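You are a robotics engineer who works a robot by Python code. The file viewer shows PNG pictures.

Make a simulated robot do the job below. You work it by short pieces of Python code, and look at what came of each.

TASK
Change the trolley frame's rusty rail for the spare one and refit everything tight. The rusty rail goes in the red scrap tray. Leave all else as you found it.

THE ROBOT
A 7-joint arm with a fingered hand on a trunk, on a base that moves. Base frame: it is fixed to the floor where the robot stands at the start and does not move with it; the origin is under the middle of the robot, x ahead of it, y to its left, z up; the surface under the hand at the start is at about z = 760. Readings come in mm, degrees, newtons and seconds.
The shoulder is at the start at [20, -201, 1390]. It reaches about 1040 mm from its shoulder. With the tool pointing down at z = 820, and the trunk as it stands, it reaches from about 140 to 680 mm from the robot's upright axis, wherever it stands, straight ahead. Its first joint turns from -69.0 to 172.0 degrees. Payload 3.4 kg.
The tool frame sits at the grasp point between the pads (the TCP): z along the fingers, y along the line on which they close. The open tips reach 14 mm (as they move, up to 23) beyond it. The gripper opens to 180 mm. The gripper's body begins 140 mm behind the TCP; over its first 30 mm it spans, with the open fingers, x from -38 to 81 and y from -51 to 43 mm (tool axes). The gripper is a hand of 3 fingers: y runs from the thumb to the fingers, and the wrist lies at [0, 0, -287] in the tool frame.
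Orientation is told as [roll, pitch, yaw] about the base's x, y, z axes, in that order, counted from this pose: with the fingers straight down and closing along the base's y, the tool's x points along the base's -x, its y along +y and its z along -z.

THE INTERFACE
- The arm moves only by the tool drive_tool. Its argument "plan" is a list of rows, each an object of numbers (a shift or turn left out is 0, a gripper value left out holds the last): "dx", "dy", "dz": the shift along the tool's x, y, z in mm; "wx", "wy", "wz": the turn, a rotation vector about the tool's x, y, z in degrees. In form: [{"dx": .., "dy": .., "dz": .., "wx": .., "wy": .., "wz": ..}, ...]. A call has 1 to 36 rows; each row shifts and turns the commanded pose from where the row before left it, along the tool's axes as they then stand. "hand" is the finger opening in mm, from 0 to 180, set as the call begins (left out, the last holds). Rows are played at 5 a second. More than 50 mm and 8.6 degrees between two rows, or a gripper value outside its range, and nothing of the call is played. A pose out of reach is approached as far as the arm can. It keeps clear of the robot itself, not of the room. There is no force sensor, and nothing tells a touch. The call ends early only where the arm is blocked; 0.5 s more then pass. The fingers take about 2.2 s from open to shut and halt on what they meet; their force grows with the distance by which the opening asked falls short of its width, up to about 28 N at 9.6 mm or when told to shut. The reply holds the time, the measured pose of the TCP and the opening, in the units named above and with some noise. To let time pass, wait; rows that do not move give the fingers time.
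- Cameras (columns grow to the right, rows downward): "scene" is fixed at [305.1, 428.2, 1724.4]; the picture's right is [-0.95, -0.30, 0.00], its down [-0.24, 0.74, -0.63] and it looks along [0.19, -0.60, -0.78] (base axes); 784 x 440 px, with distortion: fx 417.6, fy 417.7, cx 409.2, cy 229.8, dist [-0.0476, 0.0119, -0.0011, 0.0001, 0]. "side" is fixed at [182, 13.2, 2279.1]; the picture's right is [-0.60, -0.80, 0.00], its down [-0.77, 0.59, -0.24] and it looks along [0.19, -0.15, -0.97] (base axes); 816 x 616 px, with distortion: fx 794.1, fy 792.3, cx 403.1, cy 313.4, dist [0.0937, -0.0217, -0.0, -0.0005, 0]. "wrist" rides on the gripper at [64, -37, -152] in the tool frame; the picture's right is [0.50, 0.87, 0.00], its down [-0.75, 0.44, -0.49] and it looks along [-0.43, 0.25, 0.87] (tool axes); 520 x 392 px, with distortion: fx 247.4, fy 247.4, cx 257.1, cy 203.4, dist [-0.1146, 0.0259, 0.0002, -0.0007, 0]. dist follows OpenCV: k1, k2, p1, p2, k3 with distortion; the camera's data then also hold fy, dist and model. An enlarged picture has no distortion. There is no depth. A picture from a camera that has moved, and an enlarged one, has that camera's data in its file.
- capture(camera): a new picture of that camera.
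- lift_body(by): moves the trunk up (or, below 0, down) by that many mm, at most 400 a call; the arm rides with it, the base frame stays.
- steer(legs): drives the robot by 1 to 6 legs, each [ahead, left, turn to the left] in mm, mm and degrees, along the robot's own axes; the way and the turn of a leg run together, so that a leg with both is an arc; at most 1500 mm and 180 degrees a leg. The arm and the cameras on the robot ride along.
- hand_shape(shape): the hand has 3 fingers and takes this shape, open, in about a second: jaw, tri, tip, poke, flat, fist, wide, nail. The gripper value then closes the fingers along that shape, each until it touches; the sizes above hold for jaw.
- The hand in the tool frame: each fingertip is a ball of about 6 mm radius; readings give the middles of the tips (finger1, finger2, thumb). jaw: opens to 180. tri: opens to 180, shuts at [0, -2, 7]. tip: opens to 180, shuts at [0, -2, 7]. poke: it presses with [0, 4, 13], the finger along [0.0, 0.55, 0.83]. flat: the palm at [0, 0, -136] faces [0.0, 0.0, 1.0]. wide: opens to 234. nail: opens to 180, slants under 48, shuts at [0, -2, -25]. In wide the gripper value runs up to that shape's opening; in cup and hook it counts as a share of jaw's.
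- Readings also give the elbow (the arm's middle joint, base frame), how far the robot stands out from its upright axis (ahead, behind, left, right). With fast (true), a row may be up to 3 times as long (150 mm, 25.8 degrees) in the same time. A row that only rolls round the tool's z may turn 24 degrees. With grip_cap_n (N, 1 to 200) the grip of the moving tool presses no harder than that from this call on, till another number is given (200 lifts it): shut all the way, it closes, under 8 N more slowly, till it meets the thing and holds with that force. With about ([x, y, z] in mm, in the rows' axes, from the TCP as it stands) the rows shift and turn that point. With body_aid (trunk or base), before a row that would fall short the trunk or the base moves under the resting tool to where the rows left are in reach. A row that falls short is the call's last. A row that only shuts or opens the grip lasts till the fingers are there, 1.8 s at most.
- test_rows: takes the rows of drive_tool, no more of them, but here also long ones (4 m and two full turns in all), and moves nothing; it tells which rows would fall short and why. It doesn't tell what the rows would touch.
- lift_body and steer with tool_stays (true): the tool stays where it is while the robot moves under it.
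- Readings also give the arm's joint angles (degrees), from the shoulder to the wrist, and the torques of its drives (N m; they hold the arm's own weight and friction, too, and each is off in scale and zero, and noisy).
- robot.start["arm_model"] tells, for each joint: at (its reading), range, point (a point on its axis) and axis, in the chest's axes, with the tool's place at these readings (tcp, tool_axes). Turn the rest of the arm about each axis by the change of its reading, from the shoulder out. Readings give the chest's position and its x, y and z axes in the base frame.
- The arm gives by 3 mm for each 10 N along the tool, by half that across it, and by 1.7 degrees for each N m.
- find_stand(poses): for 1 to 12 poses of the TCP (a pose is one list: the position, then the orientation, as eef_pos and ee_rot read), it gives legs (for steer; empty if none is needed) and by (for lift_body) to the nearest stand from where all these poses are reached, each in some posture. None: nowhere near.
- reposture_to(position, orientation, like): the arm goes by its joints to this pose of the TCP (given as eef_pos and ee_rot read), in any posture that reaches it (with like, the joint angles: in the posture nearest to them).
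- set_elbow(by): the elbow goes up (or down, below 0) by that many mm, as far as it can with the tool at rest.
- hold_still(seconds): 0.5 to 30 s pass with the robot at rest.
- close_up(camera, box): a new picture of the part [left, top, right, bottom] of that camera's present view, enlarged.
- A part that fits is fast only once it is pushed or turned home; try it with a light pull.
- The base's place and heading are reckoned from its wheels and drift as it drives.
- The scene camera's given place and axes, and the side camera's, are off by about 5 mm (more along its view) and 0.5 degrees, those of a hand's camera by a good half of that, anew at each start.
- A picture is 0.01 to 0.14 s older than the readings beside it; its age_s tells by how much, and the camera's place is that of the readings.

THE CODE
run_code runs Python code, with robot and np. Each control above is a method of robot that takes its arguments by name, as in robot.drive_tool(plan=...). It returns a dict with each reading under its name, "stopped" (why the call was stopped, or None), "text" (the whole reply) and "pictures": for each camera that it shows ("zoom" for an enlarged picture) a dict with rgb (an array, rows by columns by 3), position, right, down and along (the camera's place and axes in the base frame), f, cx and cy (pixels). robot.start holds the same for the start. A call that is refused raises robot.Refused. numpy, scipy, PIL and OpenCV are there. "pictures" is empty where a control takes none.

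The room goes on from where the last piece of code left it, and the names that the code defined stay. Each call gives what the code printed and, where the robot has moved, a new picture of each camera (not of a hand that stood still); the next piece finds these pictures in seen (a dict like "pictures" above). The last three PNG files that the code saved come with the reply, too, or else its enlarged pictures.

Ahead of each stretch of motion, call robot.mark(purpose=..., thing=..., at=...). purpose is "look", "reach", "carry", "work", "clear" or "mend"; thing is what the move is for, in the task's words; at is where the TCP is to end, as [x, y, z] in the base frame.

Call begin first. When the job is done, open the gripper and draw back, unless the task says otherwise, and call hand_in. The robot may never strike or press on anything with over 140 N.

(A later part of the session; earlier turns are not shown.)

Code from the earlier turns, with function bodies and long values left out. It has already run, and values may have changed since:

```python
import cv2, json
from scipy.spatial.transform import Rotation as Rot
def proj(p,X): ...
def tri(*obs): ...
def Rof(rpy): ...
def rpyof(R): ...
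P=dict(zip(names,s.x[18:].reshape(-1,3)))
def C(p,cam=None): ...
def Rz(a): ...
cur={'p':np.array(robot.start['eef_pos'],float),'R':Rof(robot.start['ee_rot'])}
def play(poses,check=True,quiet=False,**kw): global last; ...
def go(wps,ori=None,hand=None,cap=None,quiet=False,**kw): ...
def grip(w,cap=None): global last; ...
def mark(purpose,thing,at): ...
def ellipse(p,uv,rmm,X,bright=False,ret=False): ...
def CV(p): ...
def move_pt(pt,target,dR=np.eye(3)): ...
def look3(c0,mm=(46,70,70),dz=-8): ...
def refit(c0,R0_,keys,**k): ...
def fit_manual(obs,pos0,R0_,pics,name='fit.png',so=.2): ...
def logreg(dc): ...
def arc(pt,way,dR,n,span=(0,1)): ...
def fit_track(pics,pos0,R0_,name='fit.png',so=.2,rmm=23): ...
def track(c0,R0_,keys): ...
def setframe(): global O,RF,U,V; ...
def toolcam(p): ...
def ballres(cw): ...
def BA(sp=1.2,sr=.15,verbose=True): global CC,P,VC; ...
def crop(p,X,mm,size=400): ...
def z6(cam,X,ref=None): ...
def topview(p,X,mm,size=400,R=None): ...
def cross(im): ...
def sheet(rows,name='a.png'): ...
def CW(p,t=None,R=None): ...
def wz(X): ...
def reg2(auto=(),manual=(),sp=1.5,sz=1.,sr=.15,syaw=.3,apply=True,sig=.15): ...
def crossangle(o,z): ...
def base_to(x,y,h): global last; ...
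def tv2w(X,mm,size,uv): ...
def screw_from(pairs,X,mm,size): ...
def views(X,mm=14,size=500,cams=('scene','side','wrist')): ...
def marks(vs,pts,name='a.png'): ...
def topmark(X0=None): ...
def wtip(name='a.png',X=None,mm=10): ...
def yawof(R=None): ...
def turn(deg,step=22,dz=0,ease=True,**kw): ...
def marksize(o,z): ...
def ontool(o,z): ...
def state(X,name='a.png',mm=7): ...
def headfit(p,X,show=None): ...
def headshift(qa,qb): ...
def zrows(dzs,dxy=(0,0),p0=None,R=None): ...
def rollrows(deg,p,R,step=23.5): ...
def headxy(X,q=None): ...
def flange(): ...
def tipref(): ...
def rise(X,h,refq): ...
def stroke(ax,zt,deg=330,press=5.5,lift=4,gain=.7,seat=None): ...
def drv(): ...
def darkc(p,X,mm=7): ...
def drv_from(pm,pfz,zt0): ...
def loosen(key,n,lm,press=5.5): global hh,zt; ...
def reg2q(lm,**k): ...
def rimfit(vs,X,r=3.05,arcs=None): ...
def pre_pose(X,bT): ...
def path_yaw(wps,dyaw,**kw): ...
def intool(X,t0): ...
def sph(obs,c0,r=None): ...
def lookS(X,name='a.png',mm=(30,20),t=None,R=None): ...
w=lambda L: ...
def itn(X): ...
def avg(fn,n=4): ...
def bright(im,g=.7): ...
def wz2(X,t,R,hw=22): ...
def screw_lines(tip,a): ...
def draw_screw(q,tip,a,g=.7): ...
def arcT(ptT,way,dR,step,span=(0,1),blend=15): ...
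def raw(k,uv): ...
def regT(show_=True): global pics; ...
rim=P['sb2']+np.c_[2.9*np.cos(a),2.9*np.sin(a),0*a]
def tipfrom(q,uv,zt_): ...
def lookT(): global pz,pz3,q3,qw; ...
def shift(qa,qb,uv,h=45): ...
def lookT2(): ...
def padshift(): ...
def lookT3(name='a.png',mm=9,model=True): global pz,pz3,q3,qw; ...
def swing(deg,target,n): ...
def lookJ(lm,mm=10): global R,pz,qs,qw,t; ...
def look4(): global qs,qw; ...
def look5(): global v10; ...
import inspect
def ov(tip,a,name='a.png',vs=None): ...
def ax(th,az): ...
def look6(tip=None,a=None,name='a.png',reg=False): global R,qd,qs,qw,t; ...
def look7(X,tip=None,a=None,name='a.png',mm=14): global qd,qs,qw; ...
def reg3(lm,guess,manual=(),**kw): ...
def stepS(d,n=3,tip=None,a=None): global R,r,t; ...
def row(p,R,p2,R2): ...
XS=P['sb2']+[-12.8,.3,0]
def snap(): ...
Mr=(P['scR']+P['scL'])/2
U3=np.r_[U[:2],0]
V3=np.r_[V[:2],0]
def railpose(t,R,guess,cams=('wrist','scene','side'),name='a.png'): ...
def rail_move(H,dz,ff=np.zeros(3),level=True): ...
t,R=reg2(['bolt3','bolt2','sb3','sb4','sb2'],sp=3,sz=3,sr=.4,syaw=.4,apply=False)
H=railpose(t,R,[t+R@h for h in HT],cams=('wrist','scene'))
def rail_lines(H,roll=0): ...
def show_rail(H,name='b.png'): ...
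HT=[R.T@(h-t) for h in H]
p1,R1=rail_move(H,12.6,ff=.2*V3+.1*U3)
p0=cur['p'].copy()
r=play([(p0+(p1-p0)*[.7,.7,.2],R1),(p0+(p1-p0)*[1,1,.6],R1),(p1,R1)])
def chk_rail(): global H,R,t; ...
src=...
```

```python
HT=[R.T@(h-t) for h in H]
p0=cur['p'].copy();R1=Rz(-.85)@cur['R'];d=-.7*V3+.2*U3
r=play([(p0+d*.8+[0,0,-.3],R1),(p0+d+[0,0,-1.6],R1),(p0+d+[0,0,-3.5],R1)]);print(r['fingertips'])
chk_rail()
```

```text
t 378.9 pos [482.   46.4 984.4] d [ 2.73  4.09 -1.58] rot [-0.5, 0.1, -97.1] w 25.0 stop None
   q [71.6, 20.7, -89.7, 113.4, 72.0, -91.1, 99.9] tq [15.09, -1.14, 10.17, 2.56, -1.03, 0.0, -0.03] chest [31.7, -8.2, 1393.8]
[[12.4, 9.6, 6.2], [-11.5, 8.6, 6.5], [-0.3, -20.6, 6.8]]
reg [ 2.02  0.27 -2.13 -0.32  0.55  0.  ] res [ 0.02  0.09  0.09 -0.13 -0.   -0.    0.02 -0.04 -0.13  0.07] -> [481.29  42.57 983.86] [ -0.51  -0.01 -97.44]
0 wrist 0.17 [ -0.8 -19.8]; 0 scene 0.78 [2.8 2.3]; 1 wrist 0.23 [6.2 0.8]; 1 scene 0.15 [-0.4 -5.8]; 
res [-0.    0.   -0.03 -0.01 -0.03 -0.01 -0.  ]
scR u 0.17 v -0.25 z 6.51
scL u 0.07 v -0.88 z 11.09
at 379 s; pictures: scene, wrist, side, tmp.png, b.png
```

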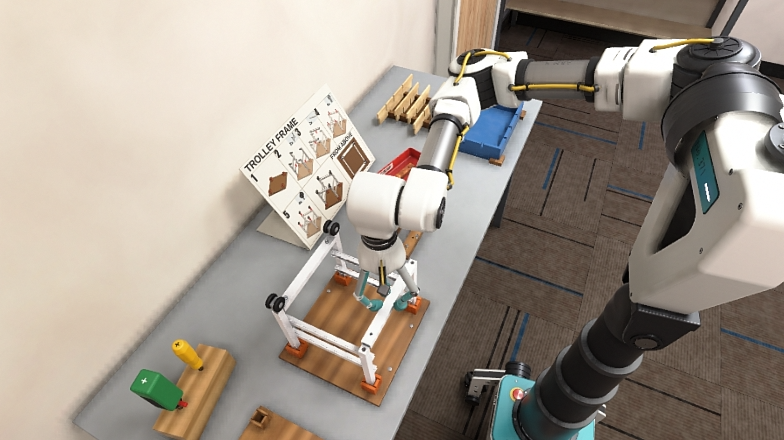

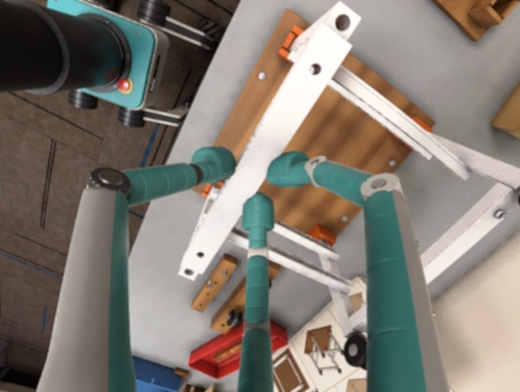

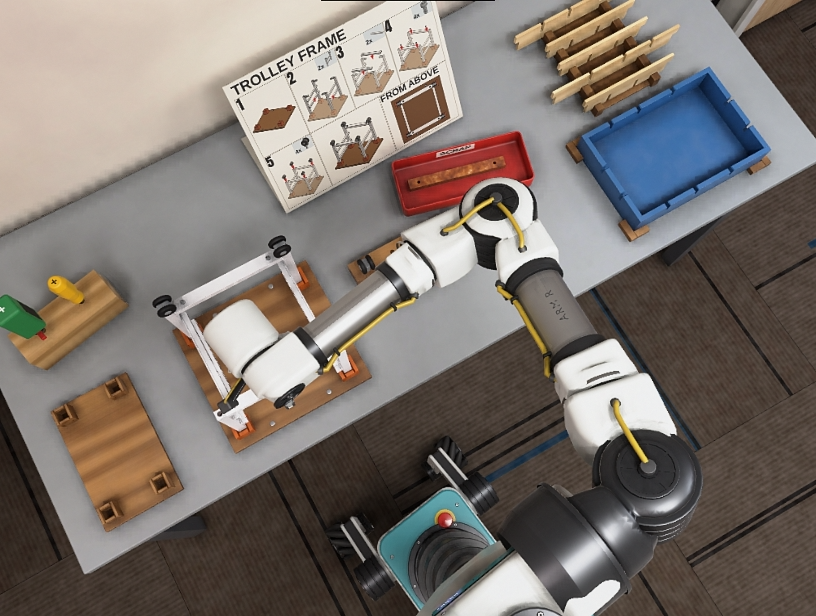

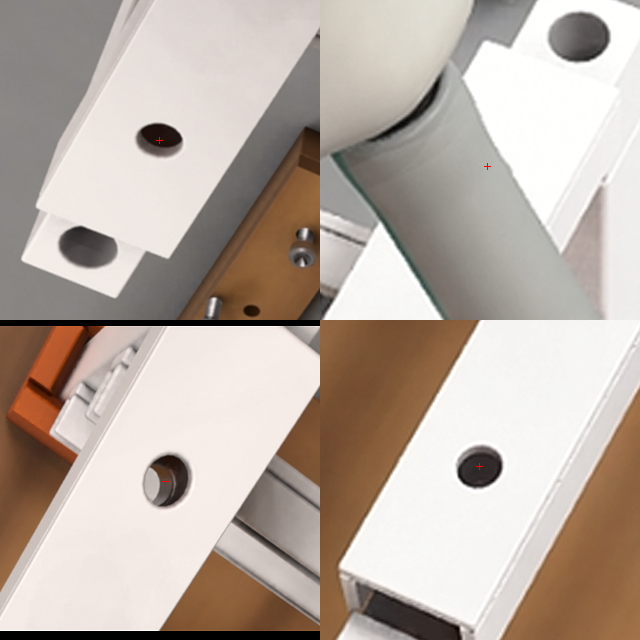

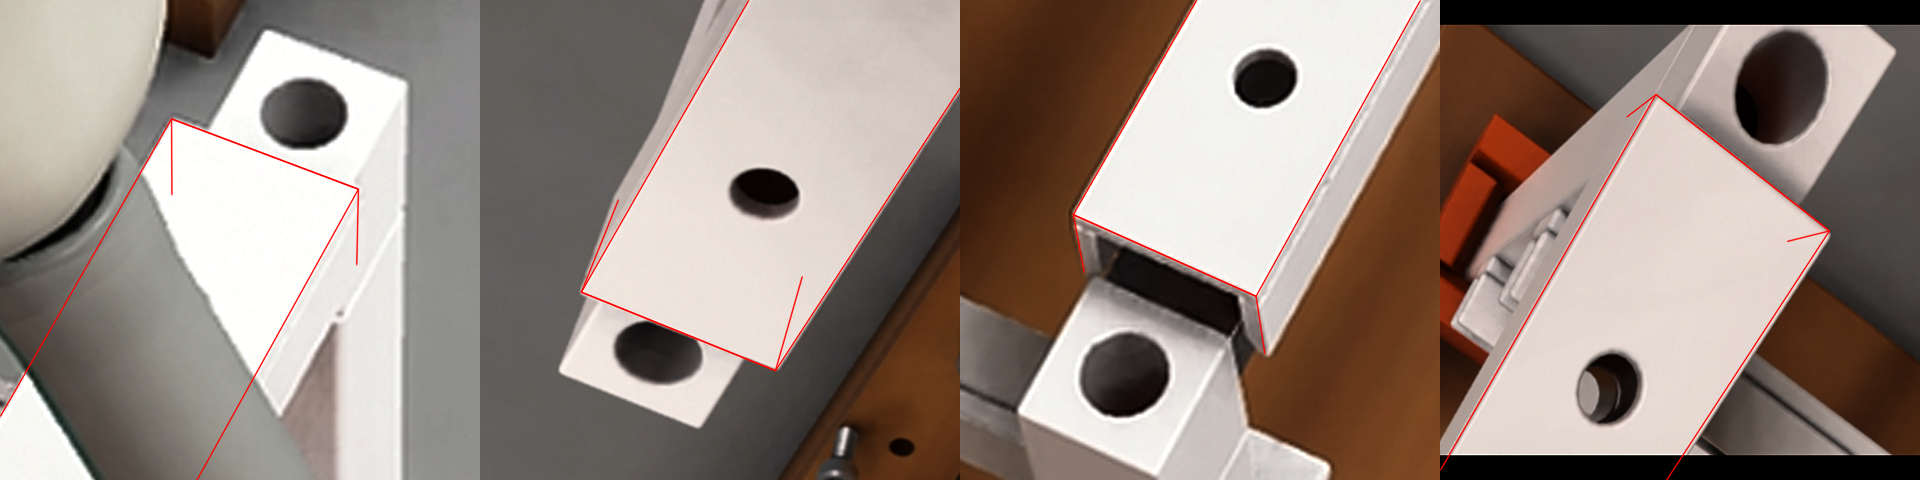

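```python
HT=[R.T@(h-t) for h in H]
p0=cur['p'].copy();R1=Rz(-.3)@cur['R'];d=1.0*V3
r=play([(p0+d*.7,R1),(p0+d,R1),(p0+d+[0,0,-1],R1),(p0+d+[0,0,-2.5],R1)]);print(r['fingertips'])
chk_rail()
```

```text
t 380.4 pos [482.6  46.8 981.2] d [ 2.34  4.62 -2.28] rot [-0.6, 0.1, -97.7] w 24.3 stop None
   q [71.4, 20.7, -89.8, 113.2, 71.8, -90.9, 100.2] tq [14.92, -0.17, 10.24, 2.83, -1.1, 0.0, -0.01] chest [31.7, -8.2, 1393.8]
[[11.5, 10.7, 5.7], [-11.5, 9.8, 5.9], [0.6, -21.1, 8.3]]
reg [ 1.25  0.45 -2.11 -0.24  0.62 -0.18] res [ 0.    0.13  0.15 -0.17  0.   -0.05 -0.02 -0.04 -0.13  0.11] -> [481.51  42.63 981.37] [ -0.58   0.05 -97.93]
0 wrist 0.19 [ 5.8 -2.8]; 0 scene 0.78 [ 3.5 -0.1]; 1 wrist 0.28 [2.2 1.6]; 1 scene 0.15 [-0.3  1. ]; 
res [-0.    0.   -0.12 -0.03 -0.16 -0.03 -0.  ]
scR u 0.37 v -0.06 z 3.01
scL u 0.27 v 0.35 z 7.84
at 380 s; pictures: scene, wrist, side, tmp.png, b.png
```

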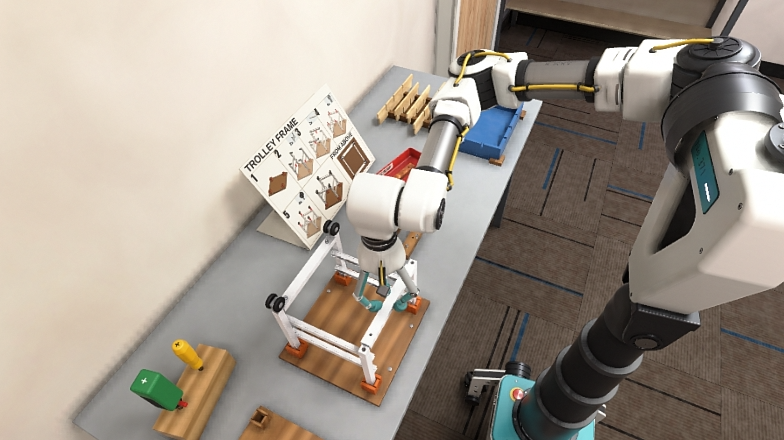

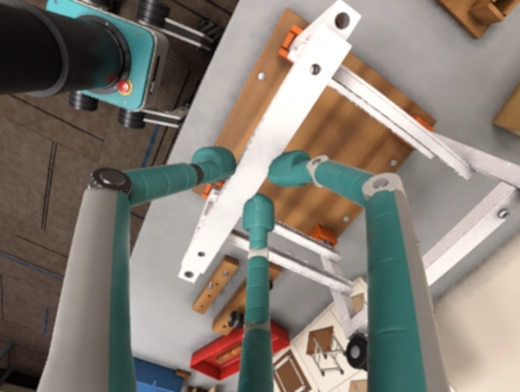

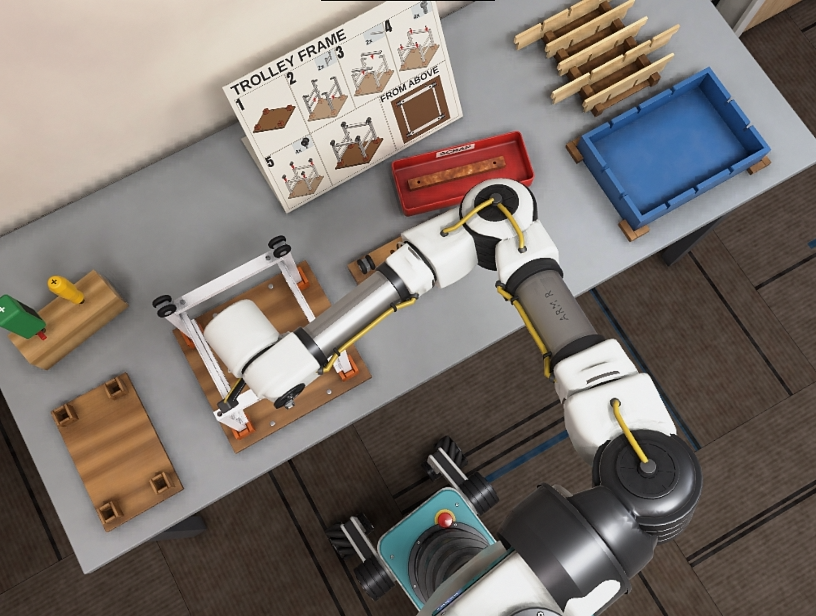

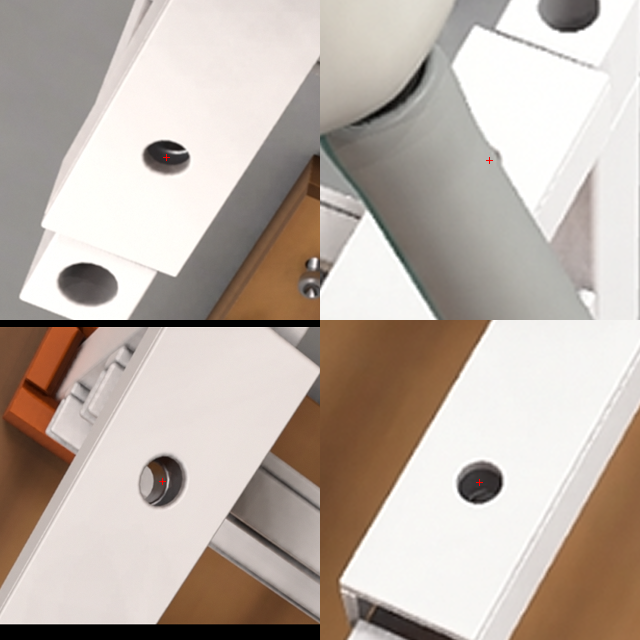

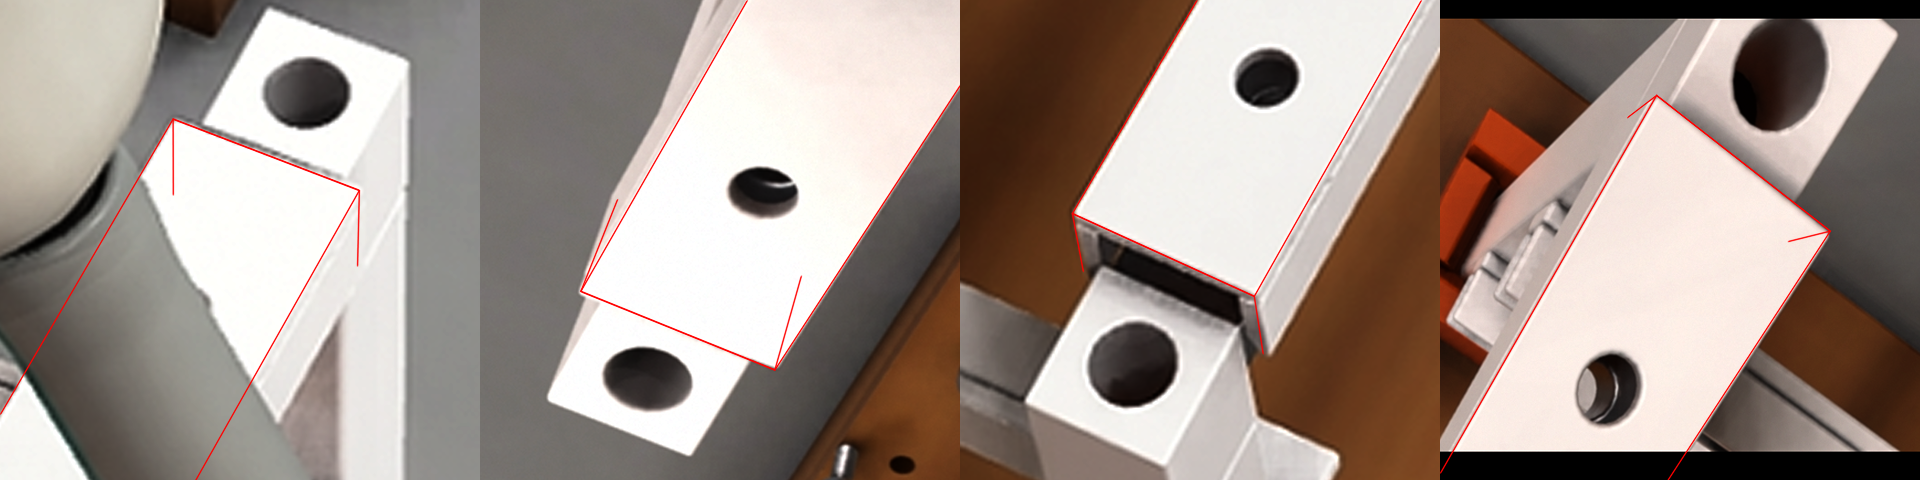

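```python
HT=[R.T@(h-t) for h in H]
p0=cur['p'].copy();d=-.2*U3-.1*V3
r=play([(p0+d+[0,0,-z],cur['R']) for z in (2,4,5.4,6)]);print(r['fingertips'])
HT=[R.T@(np.r_[P[k][:2],972.8]-(t+[0,0,-6])) for k in('scR','scL')]
chk_rail()
```

```text
t 381.9 pos [482.4  47.2 976. ] d [ 2.26  5.21 -1.48] rot [-0.6, 0.1, -97.7] w 25.2 stop None
   q [70.9, 20.7, -90.1, 113.0, 71.3, -90.6, 100.1] tq [14.14, -1.44, 9.32, 2.43, -0.91, 0.08, 0.03] chest [31.6, -8.2, 1393.8]
[[11.5, 10.7, 5.7], [-12.2, 10.0, 6.7], [0.1, -21.2, 6.9]]
reg [ 0.89  0.64 -1.37 -0.31  0.56 -0.2 ] res [-0.02  0.15  0.18 -0.18 -0.06 -0.   -0.05 -0.06 -0.03  0.08] -> [481.03  42.63 976.12] [ -0.52  -0.01 -97.94]
0 wrist 0.21 [ 2.  -3.4]; 0 scene 0.48 [ 2.5 -2.4]; 1 wrist 0.28 [ 1.1 -1.7]; 1 scene 0.12 [-1.2 -1.1]; 
res [-0.    0.    0.17  0.04  0.26  0.04 -0.  ]
scR u 0.1 v -0.39 z 0.3
scL u 0.07 v -0.47 z 1.76
at 382 s; pictures: scene, wrist, side, tmp.png, b.png
```

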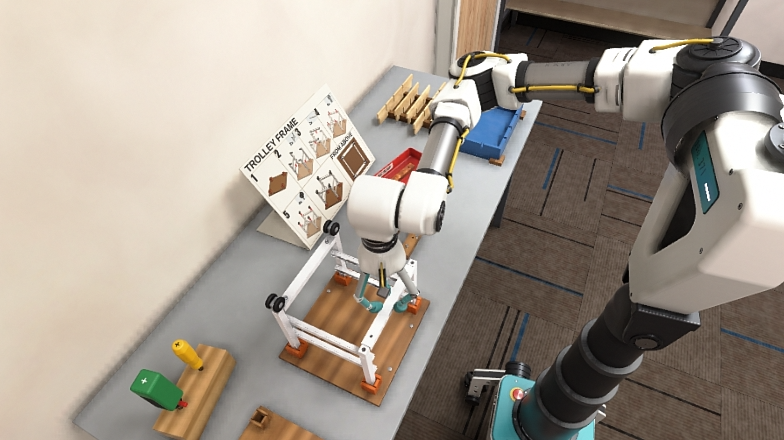

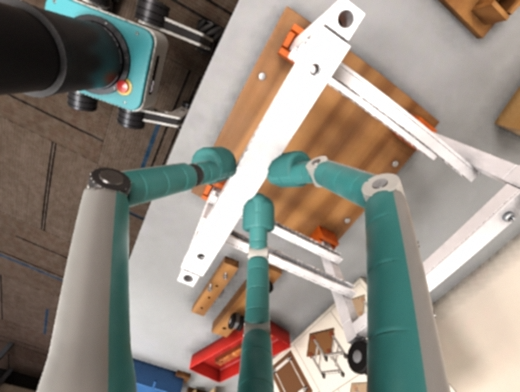

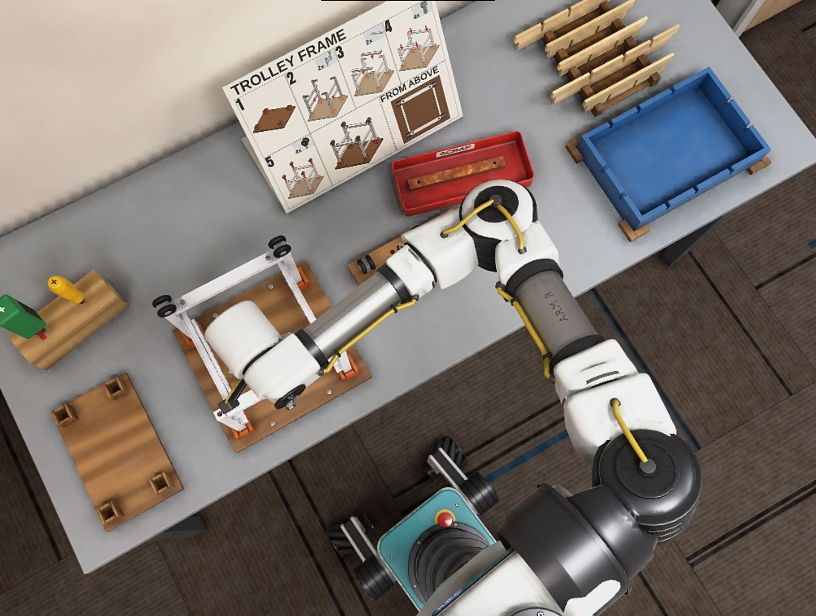

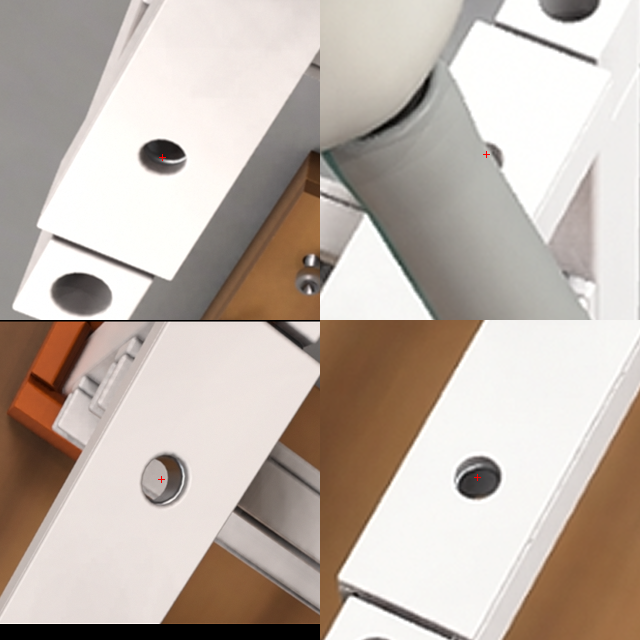

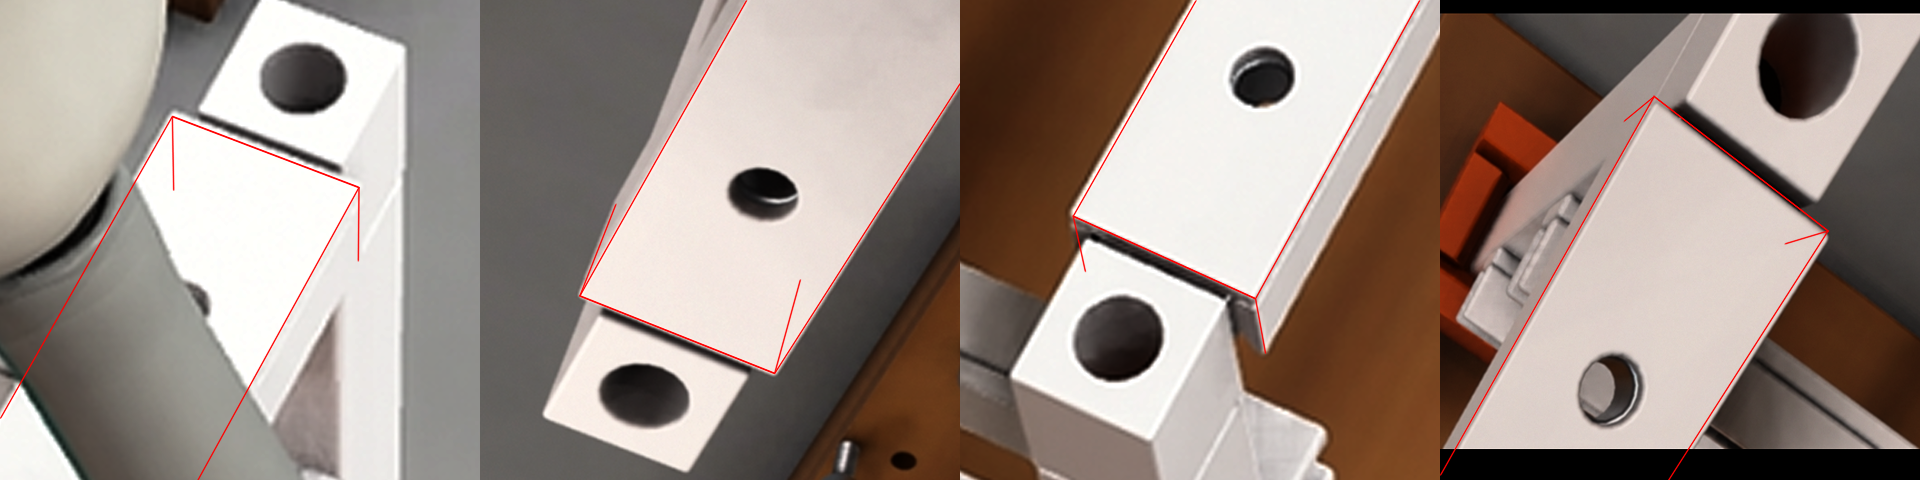

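```python
p0=cur['p'].copy();r=play([(p0+.3*V3+[0,0,-.9],cur['R'])])
mark('clear','spare rail',p0+[0,0,40]);r=grip(42)
t,R=reg2(['bolt3','bolt2','sb3','sb4','postL','postR'],sp=3,sz=3,sr=.4,syaw=.4,apply=False)
HT=[R.T@(np.r_[P[k][:2],972.8]-t) for k in('scR','scL')]
chk_rail()
```

```text
t 382.8 pos [482.3  45.7 976.2] d [ 1.87  3.75 -0.38] rot [-0.6, 0.1, -97.7] w 23.8 stop None
   q [70.9, 20.7, -90.1, 112.8, 71.2, -90.6, 99.9] tq [14.89, -0.83, 9.69, 2.17, -1.07, -0.09, -0.04] chest [31.3, -8.3, 1393.8]
t 384.2 pos [482.5  45.7 976. ] d [ 2.07  3.75 -0.58] rot [-0.6, 0.1, -97.7] w 41.7 stop None
   q [70.9, 20.7, -90.1, 112.8, 71.2, -90.5, 99.9] tq [15.03, -0.32, 9.94, 2.63, -0.99, 0.01, 0.0] chest [31.5, -8.2, 1393.8]
   tips [[22.7, 12.9, 6.8], [-23.6, 13.4, 8.0], [-0.3, -27.3, 7.5]]
reg [ 1.09  0.32 -1.62 -0.24  0.6  -0.18] res [ 0.09 -0.09  0.27 -0.26 -0.11  0.16 -0.1  -0.02 -0.12  0.15  0.05 -0.  ] -> [481.53  42.27 974.96] [ -0.56   0.05 -97.92]
reg [ 1.14  0.57 -1.44 -0.25  0.61 -0.19] res [-0.    0.15  0.19 -0.19 -0.02  0.09 -0.02 -0.12 -0.12  0.04] -> [481.58  42.53 975.14] [ -0.58   0.04 -97.93]
0 wrist 0.17 [-0.7  1.9]; 0 scene 0.97 [ 2.4 -2.7]; 1 wrist 0.36 [-1.6  0.9]; 1 scene 0.13 [ 0.  -2.2]; 
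res [ 0.   -0.    0.14  0.04  0.19  0.03 -0.  ]
scR u 0.05 v 0.02 z 0.48
scL u 0.01 v -0.16 z 1.49
at 384 s; pictures: scene, wrist, side, tmp.png, b.png
```

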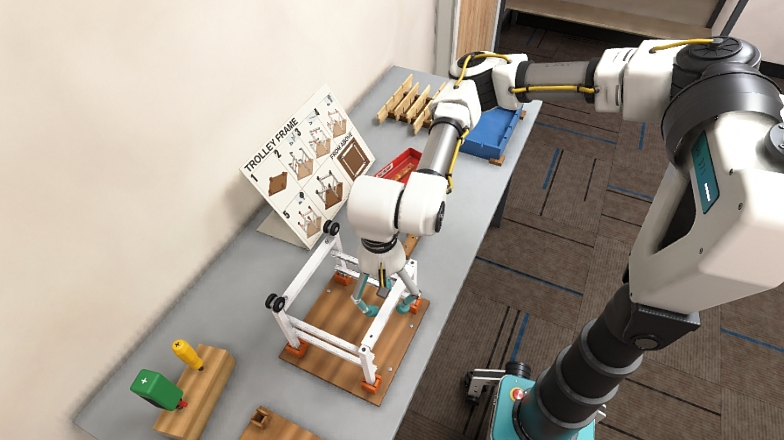

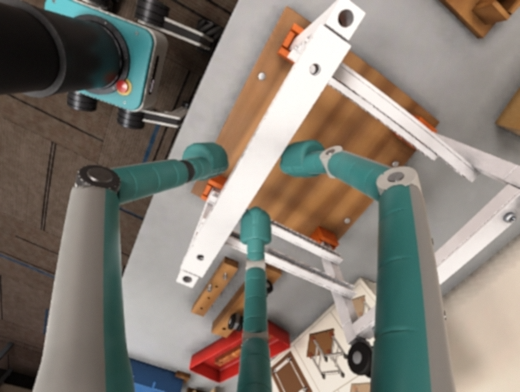

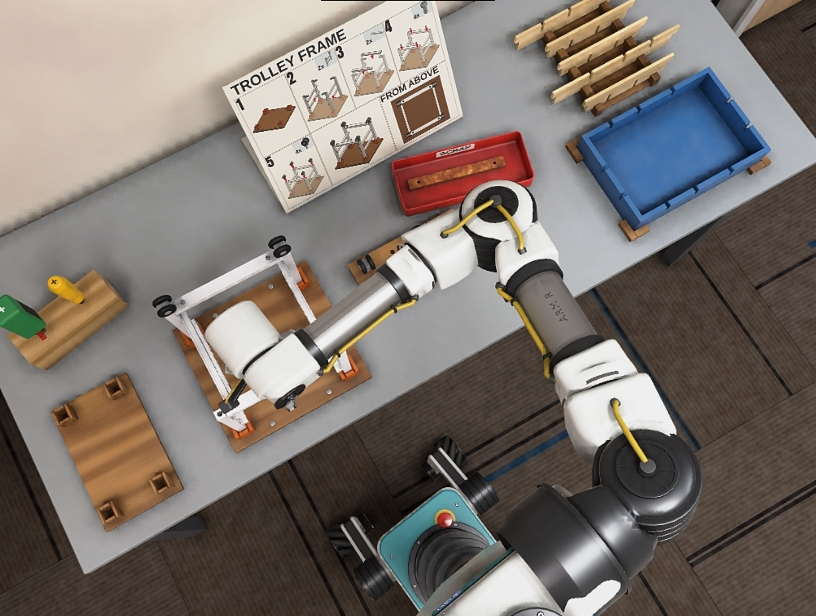

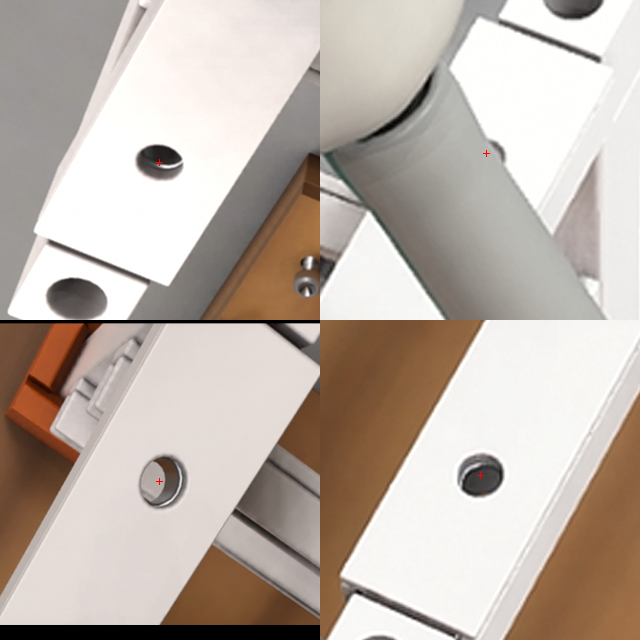

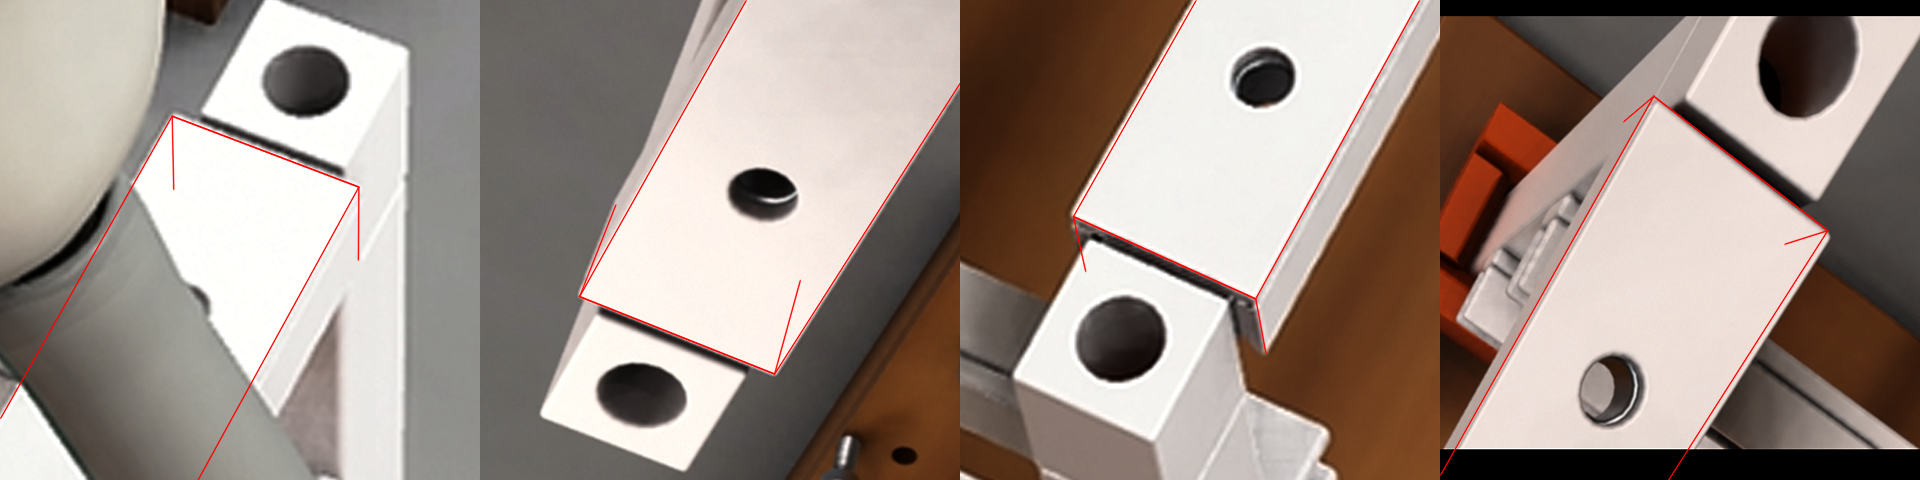

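```python
p0=cur['p'].copy();pre=np.r_[XS[:2],821]
ps=path_yaw([p0+[0,0,60],[500,-180,1020],pre+[0,0,90],pre],20-rpyof(cur['R'])[2],blend=[30,80,70],rotspan=(.08,.88))
# take out the small tilt on the way
Rend=Rof([0,0,20]);dl=Rot.from_matrix(ps[-1][1].T@Rend).as_rotvec();ps=[(p,Rk@Rot.from_rotvec(dl*(i+1)/len(ps)).as_matrix()) for i,(p,Rk) in enumerate(ps)]
print(len(ps),[p[0].round() for p in ps])
mark('reach','right screw',np.r_[XS[:2],801]);r=play(ps)
t,R=reg2(['sb3','sb4','cb4','cb2'],sp=3,sz=3,sr=.4,syaw=.4,apply=False)
```

```text
20 [array([480.,  42., 988.]), array([ 480.,   42., 1010.]), array([ 482.,   29., 1032.]), array([ 484.,    2., 1034.]), array([ 486.,  -26., 1032.]), array([ 489.,  -53., 1029.]), array([ 491.,  -81., 1027.]), array([ 494., -108., 1025.]), array([ 496., -135., 1021.]), array([ 499., -161., 1012.]), array([ 501., -186., 1000.]), array([ 503., -208.,  984.]), array([ 505., -228.,  965.]), array([ 507., -245.,  944.]), array([ 509., -260.,  921.]), array([ 510., -271.,  895.]), array([ 511., -276.,  868.]), array([ 511., -276.,  845.]), array([ 511., -276.,  829.]), array([ 511., -276.,  821.])]
t 388.7 pos [ 513.4 -271.7  819.6] d [ 2.76  4.08 -1.4 ] rot [0.1, 0.4, 20.4] w 42.4 stop None
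   q [63.9, 53.3, -101.4, 106.3, 63.8, -65.0, -49.3] tq [11.81, 6.11, 8.42, 2.07, -1.01, 0.0, 0.02] chest [31.0, -12.6, 1393.0]
reg [ 0.47  0.6  -1.54 -0.14  0.19 -0.04] res [ 0.01  0.08 -0.   -0.06 -0.    0.02 -0.   -0.05] -> [ 511.11 -275.17  819.46] [-0.07  0.23 19.96]
at 389 s; pictures: scene, wrist, side, 1873_zoom.png, 1874_zoom.png, 1875_zoom.png
```

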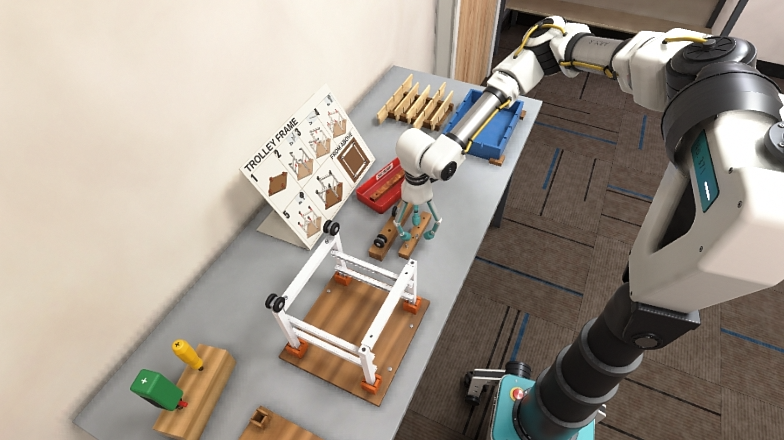

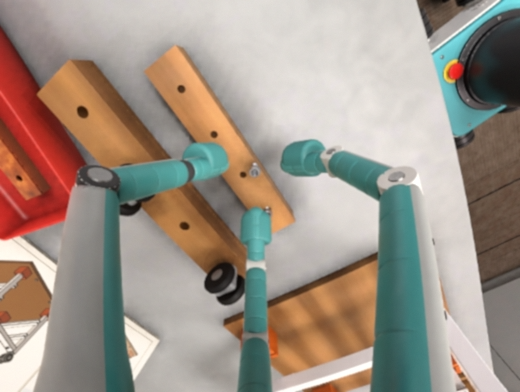

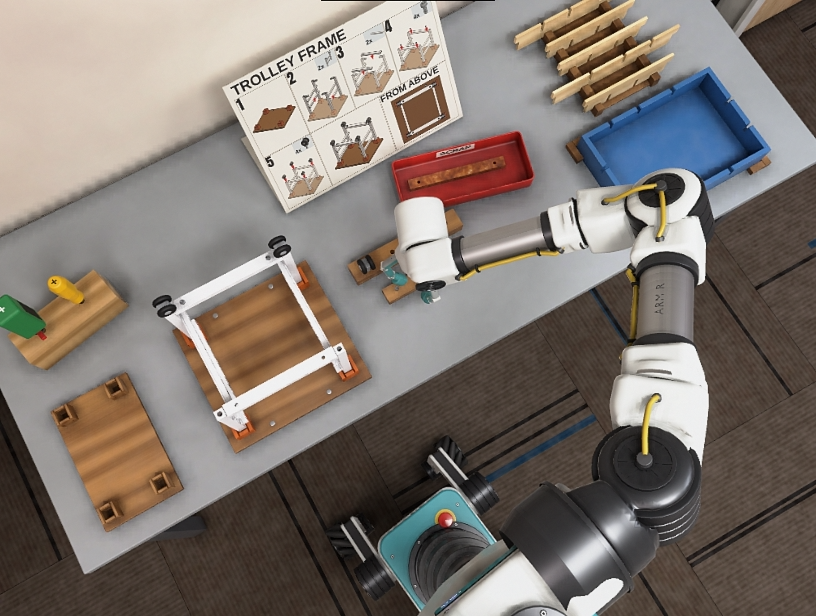

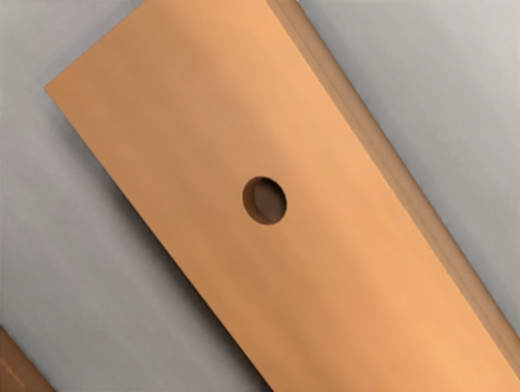

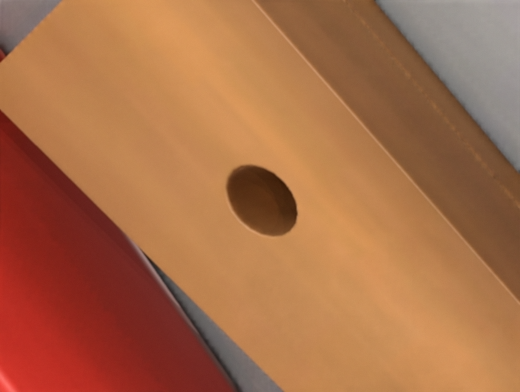

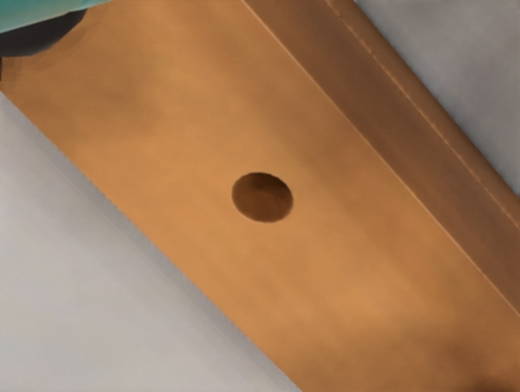

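```python
t,R=reg2(['sb2','sb3','sb4','cb4','cb2'],sp=3,sz=3,sr=.4,syaw=.4,apply=False)
X=XS+[0,0,15.7];qw=crop(CW(avg(lambda:wz2(X-[0,0,6],t,R),3),t,R),X,14,620);qs=crop(C(avg(lambda:z6('scene',X),6)),X,14,620)
c,e=rimfit([qw,qs],X);print(c,e,c-P['sb2'])
ov(c-[0,0,15.5],-ax(0,0),vs=(qs,qw))
# the rail's holes from the fixed cameras
for k in('scR','scL'):
    Xh=np.r_[P[k][:2],973.];ob=[]
    for cam in('scene','side'):
        q=C(avg(lambda:z6(cam,Xh),3));uv,e,E=ellipse(q,proj(q,Xh),3.1,Xh,ret=True);ob.append((q,uv));print(cam,round(e,2),end=' ')
    h,er=tri(*ob);P['h'+k[-1]]=h;print(k,h,er,'u',(h-Xh)@U3,'v',(h-Xh)@V3)
```

```text
reg [ 0.49  0.61 -1.28 -0.11  0.32 -0.04] res [ 0.05  0.05 -0.02  0.05 -0.01 -0.05 -0.    0.03 -0.02 -0.08] -> [ 511.13 -275.17  819.72] [ 0.    0.33 19.96]
[ 510.7  -276.15  796.9 ] 0.08389239587315567 [-12.74  -0.07  14.77]
scene 0.14 side 0.16 scR [464.   -36.05 973.21] [0.21, 0.21] u -0.17292080790441497 v -0.3053639280900914
scene 0.13 side 0.18 scL [486.09 122.46 972.98] [0.09, 0.09] u -0.3117458226028137 v 0.26632720469017607
at 389 s; pictures: a.png
```

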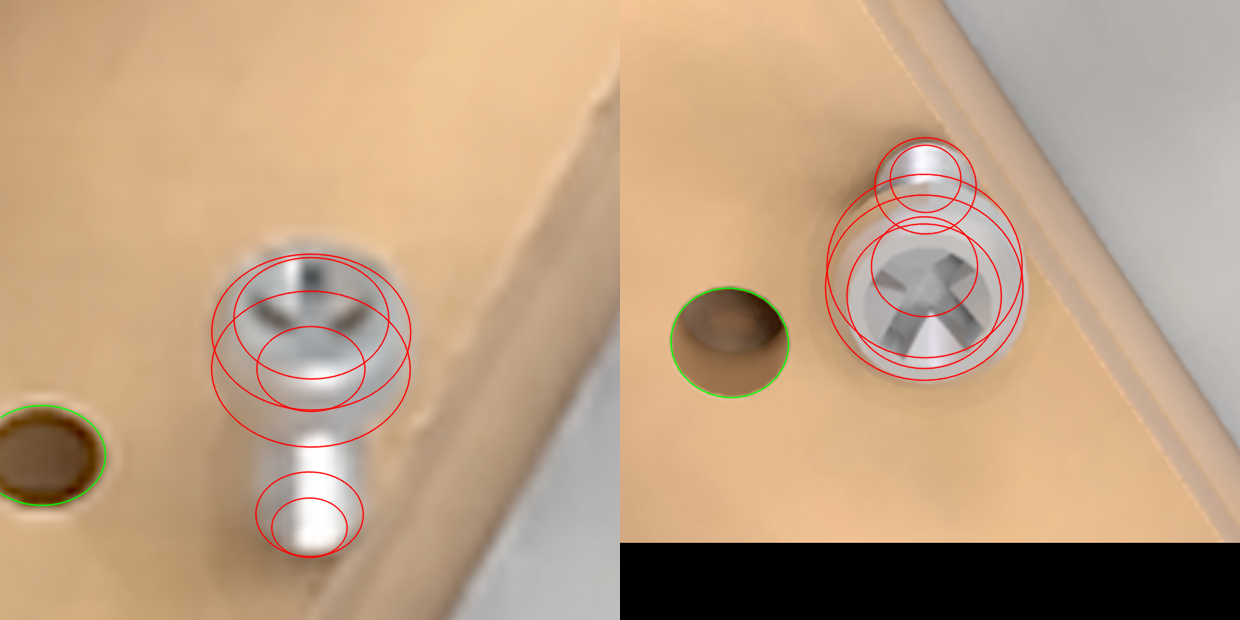

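```python
XS=np.array([510.65,-275.95,782.15]);cur['p']=t.copy();Gs=np.r_[XS[:2],800.7]
p0=cur['p'].copy();d=Gs-p0
r=play([(p0+d*[min(1,2*f),min(1,2*f),f],cur['R']) for f in(.1,.3,.55,.78,.93,1)],hand=16,grip_cap_n=4)
t,R=reg2(['sb3','sb4','cb4','cb2'],sp=2,sz=2,sr=.4,syaw=.4,apply=False);print(t+R@[0,0,6.5]-XS,r['fingertips'])
def lookW(X,tip,a=(0,0,-1),mm=16,extra=None,name='a.png'):
    global qw,qs
    qw=crop(CW(avg(lambda:wz2(X,t,R,26),3),t,R),X,mm,760);qs=crop(C(avg(lambda:z6('scene',X),5)),X,mm+4,760);ims=[]
    for q in(qs,qw):
        im=draw_screw(q,np.array(tip),np.array(a,float),.8)
        for L in (extra or []): cv2.polylines(im,[(proj(q,L)*16).astype(np.int32)],False,(0,200,0),1,cv2.LINE_AA,4)
        ims.append(im)
    sheet([ims],name)
lookW(XS+[0,0,10],XS+[0,0,.2],extra=[rim])
```

```text
t 390.3 pos [ 511.6 -271.4  800.2] d [ 0.95  4.55 -0.5 ] rot [0.1, 0.4, 20.1] w 16.4 stop None
   q [62.2, 52.3, -101.8, 104.3, 62.5, -63.3, -49.4] tq [11.75, 6.41, 8.38, 2.05, -1.05, 0.04, 0.04] chest [30.9, -12.6, 1393.0]
reg [-1.44  0.07 -0.53 -0.13  0.16 -0.05] res [ 0.02  0.07 -0.   -0.07 -0.    0.03 -0.02 -0.04] -> [ 509.21 -275.88  800.17] [-0.07  0.19 19.95]
[-1.46  0.05 11.52] [[12.3, 7.1, 6.3], [-11.2, 7.4, 7.3], [0.2, -14.3, 7.8]]
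at 390 s; pictures: scene, wrist, side, a.png
```

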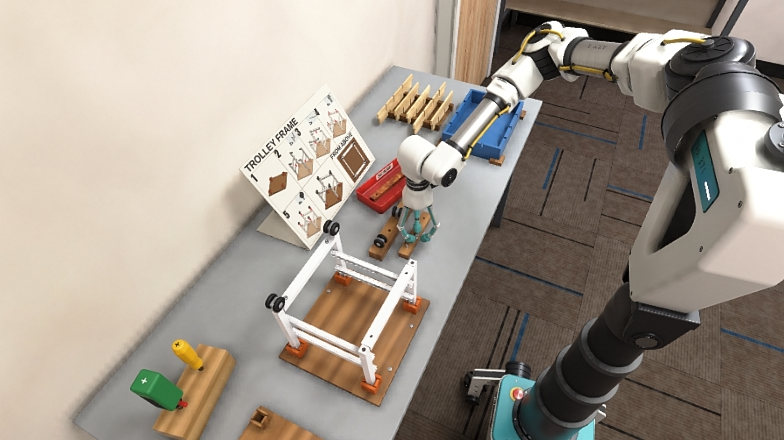

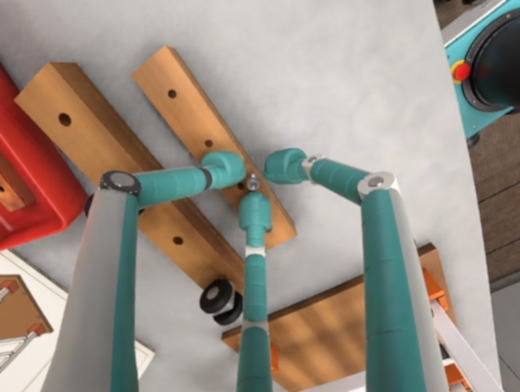

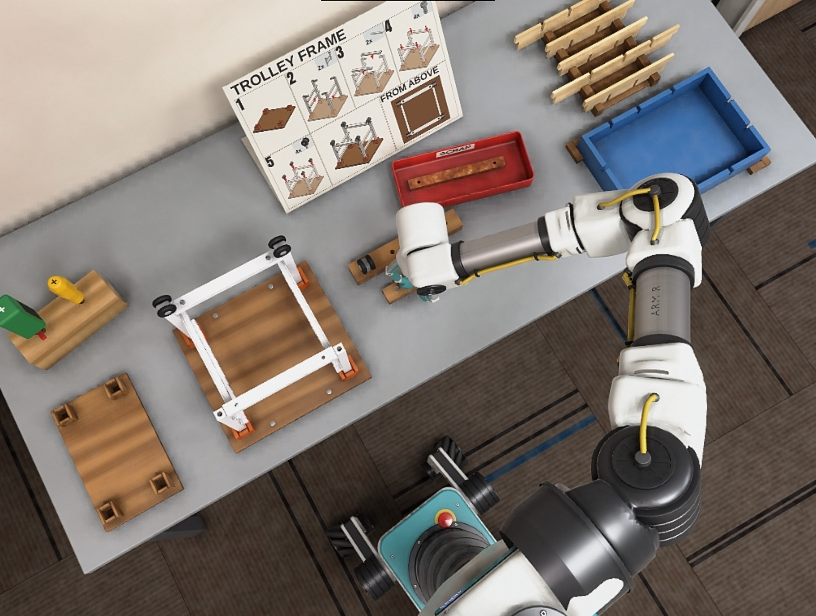

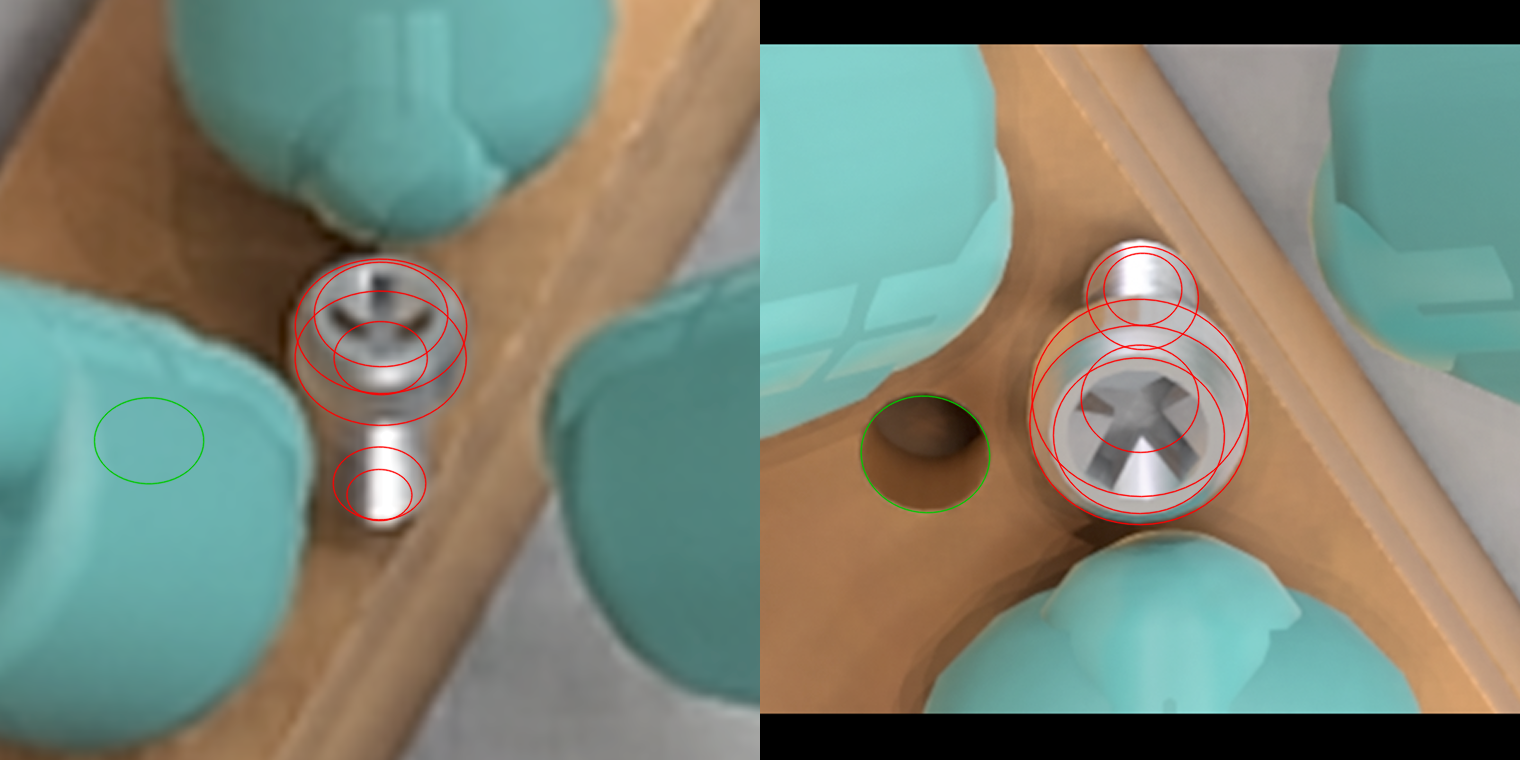

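```python
p0=cur['p'].copy();r=play([(p0+[1.3,-.05,.9],cur['R'])])
t,R=reg2(['sb3','sb4','cb4','cb2','sb2'],sp=2,sz=2,sr=.4,syaw=.4,apply=False);print(t+R@[0,0,6.5]-XS,r['fingertips'])
lookW(XS+[0,0,10],XS+[0,0,.2],extra=[rim])
```

```text
t 390.9 pos [ 513.3 -272.8  801.5] d [ 1.35  3.2  -0.1 ] rot [0.1, 0.4, 20.1] w 16.4 stop None
   q [62.2, 52.3, -101.7, 104.0, 62.7, -63.3, -49.6] tq [12.66, 6.19, 8.78, 2.18, -0.8, -0.1, -0.06] chest [31.0, -12.5, 1393.0]
bad sb2 0.61
reg [-0.98 -0.33 -1.08 -0.13  0.16 -0.07] res [ 0.03  0.05 -0.01 -0.05 -0.    0.03 -0.02 -0.04] -> [ 510.97 -276.33  800.52] [-0.07  0.2  19.93]
[ 0.31 -0.39 11.87] [[12.3, 7.1, 6.3], [-11.2, 7.4, 7.3], [0.2, -14.3, 7.8]]
at 391 s; pictures: scene, wrist, side, a.png
```

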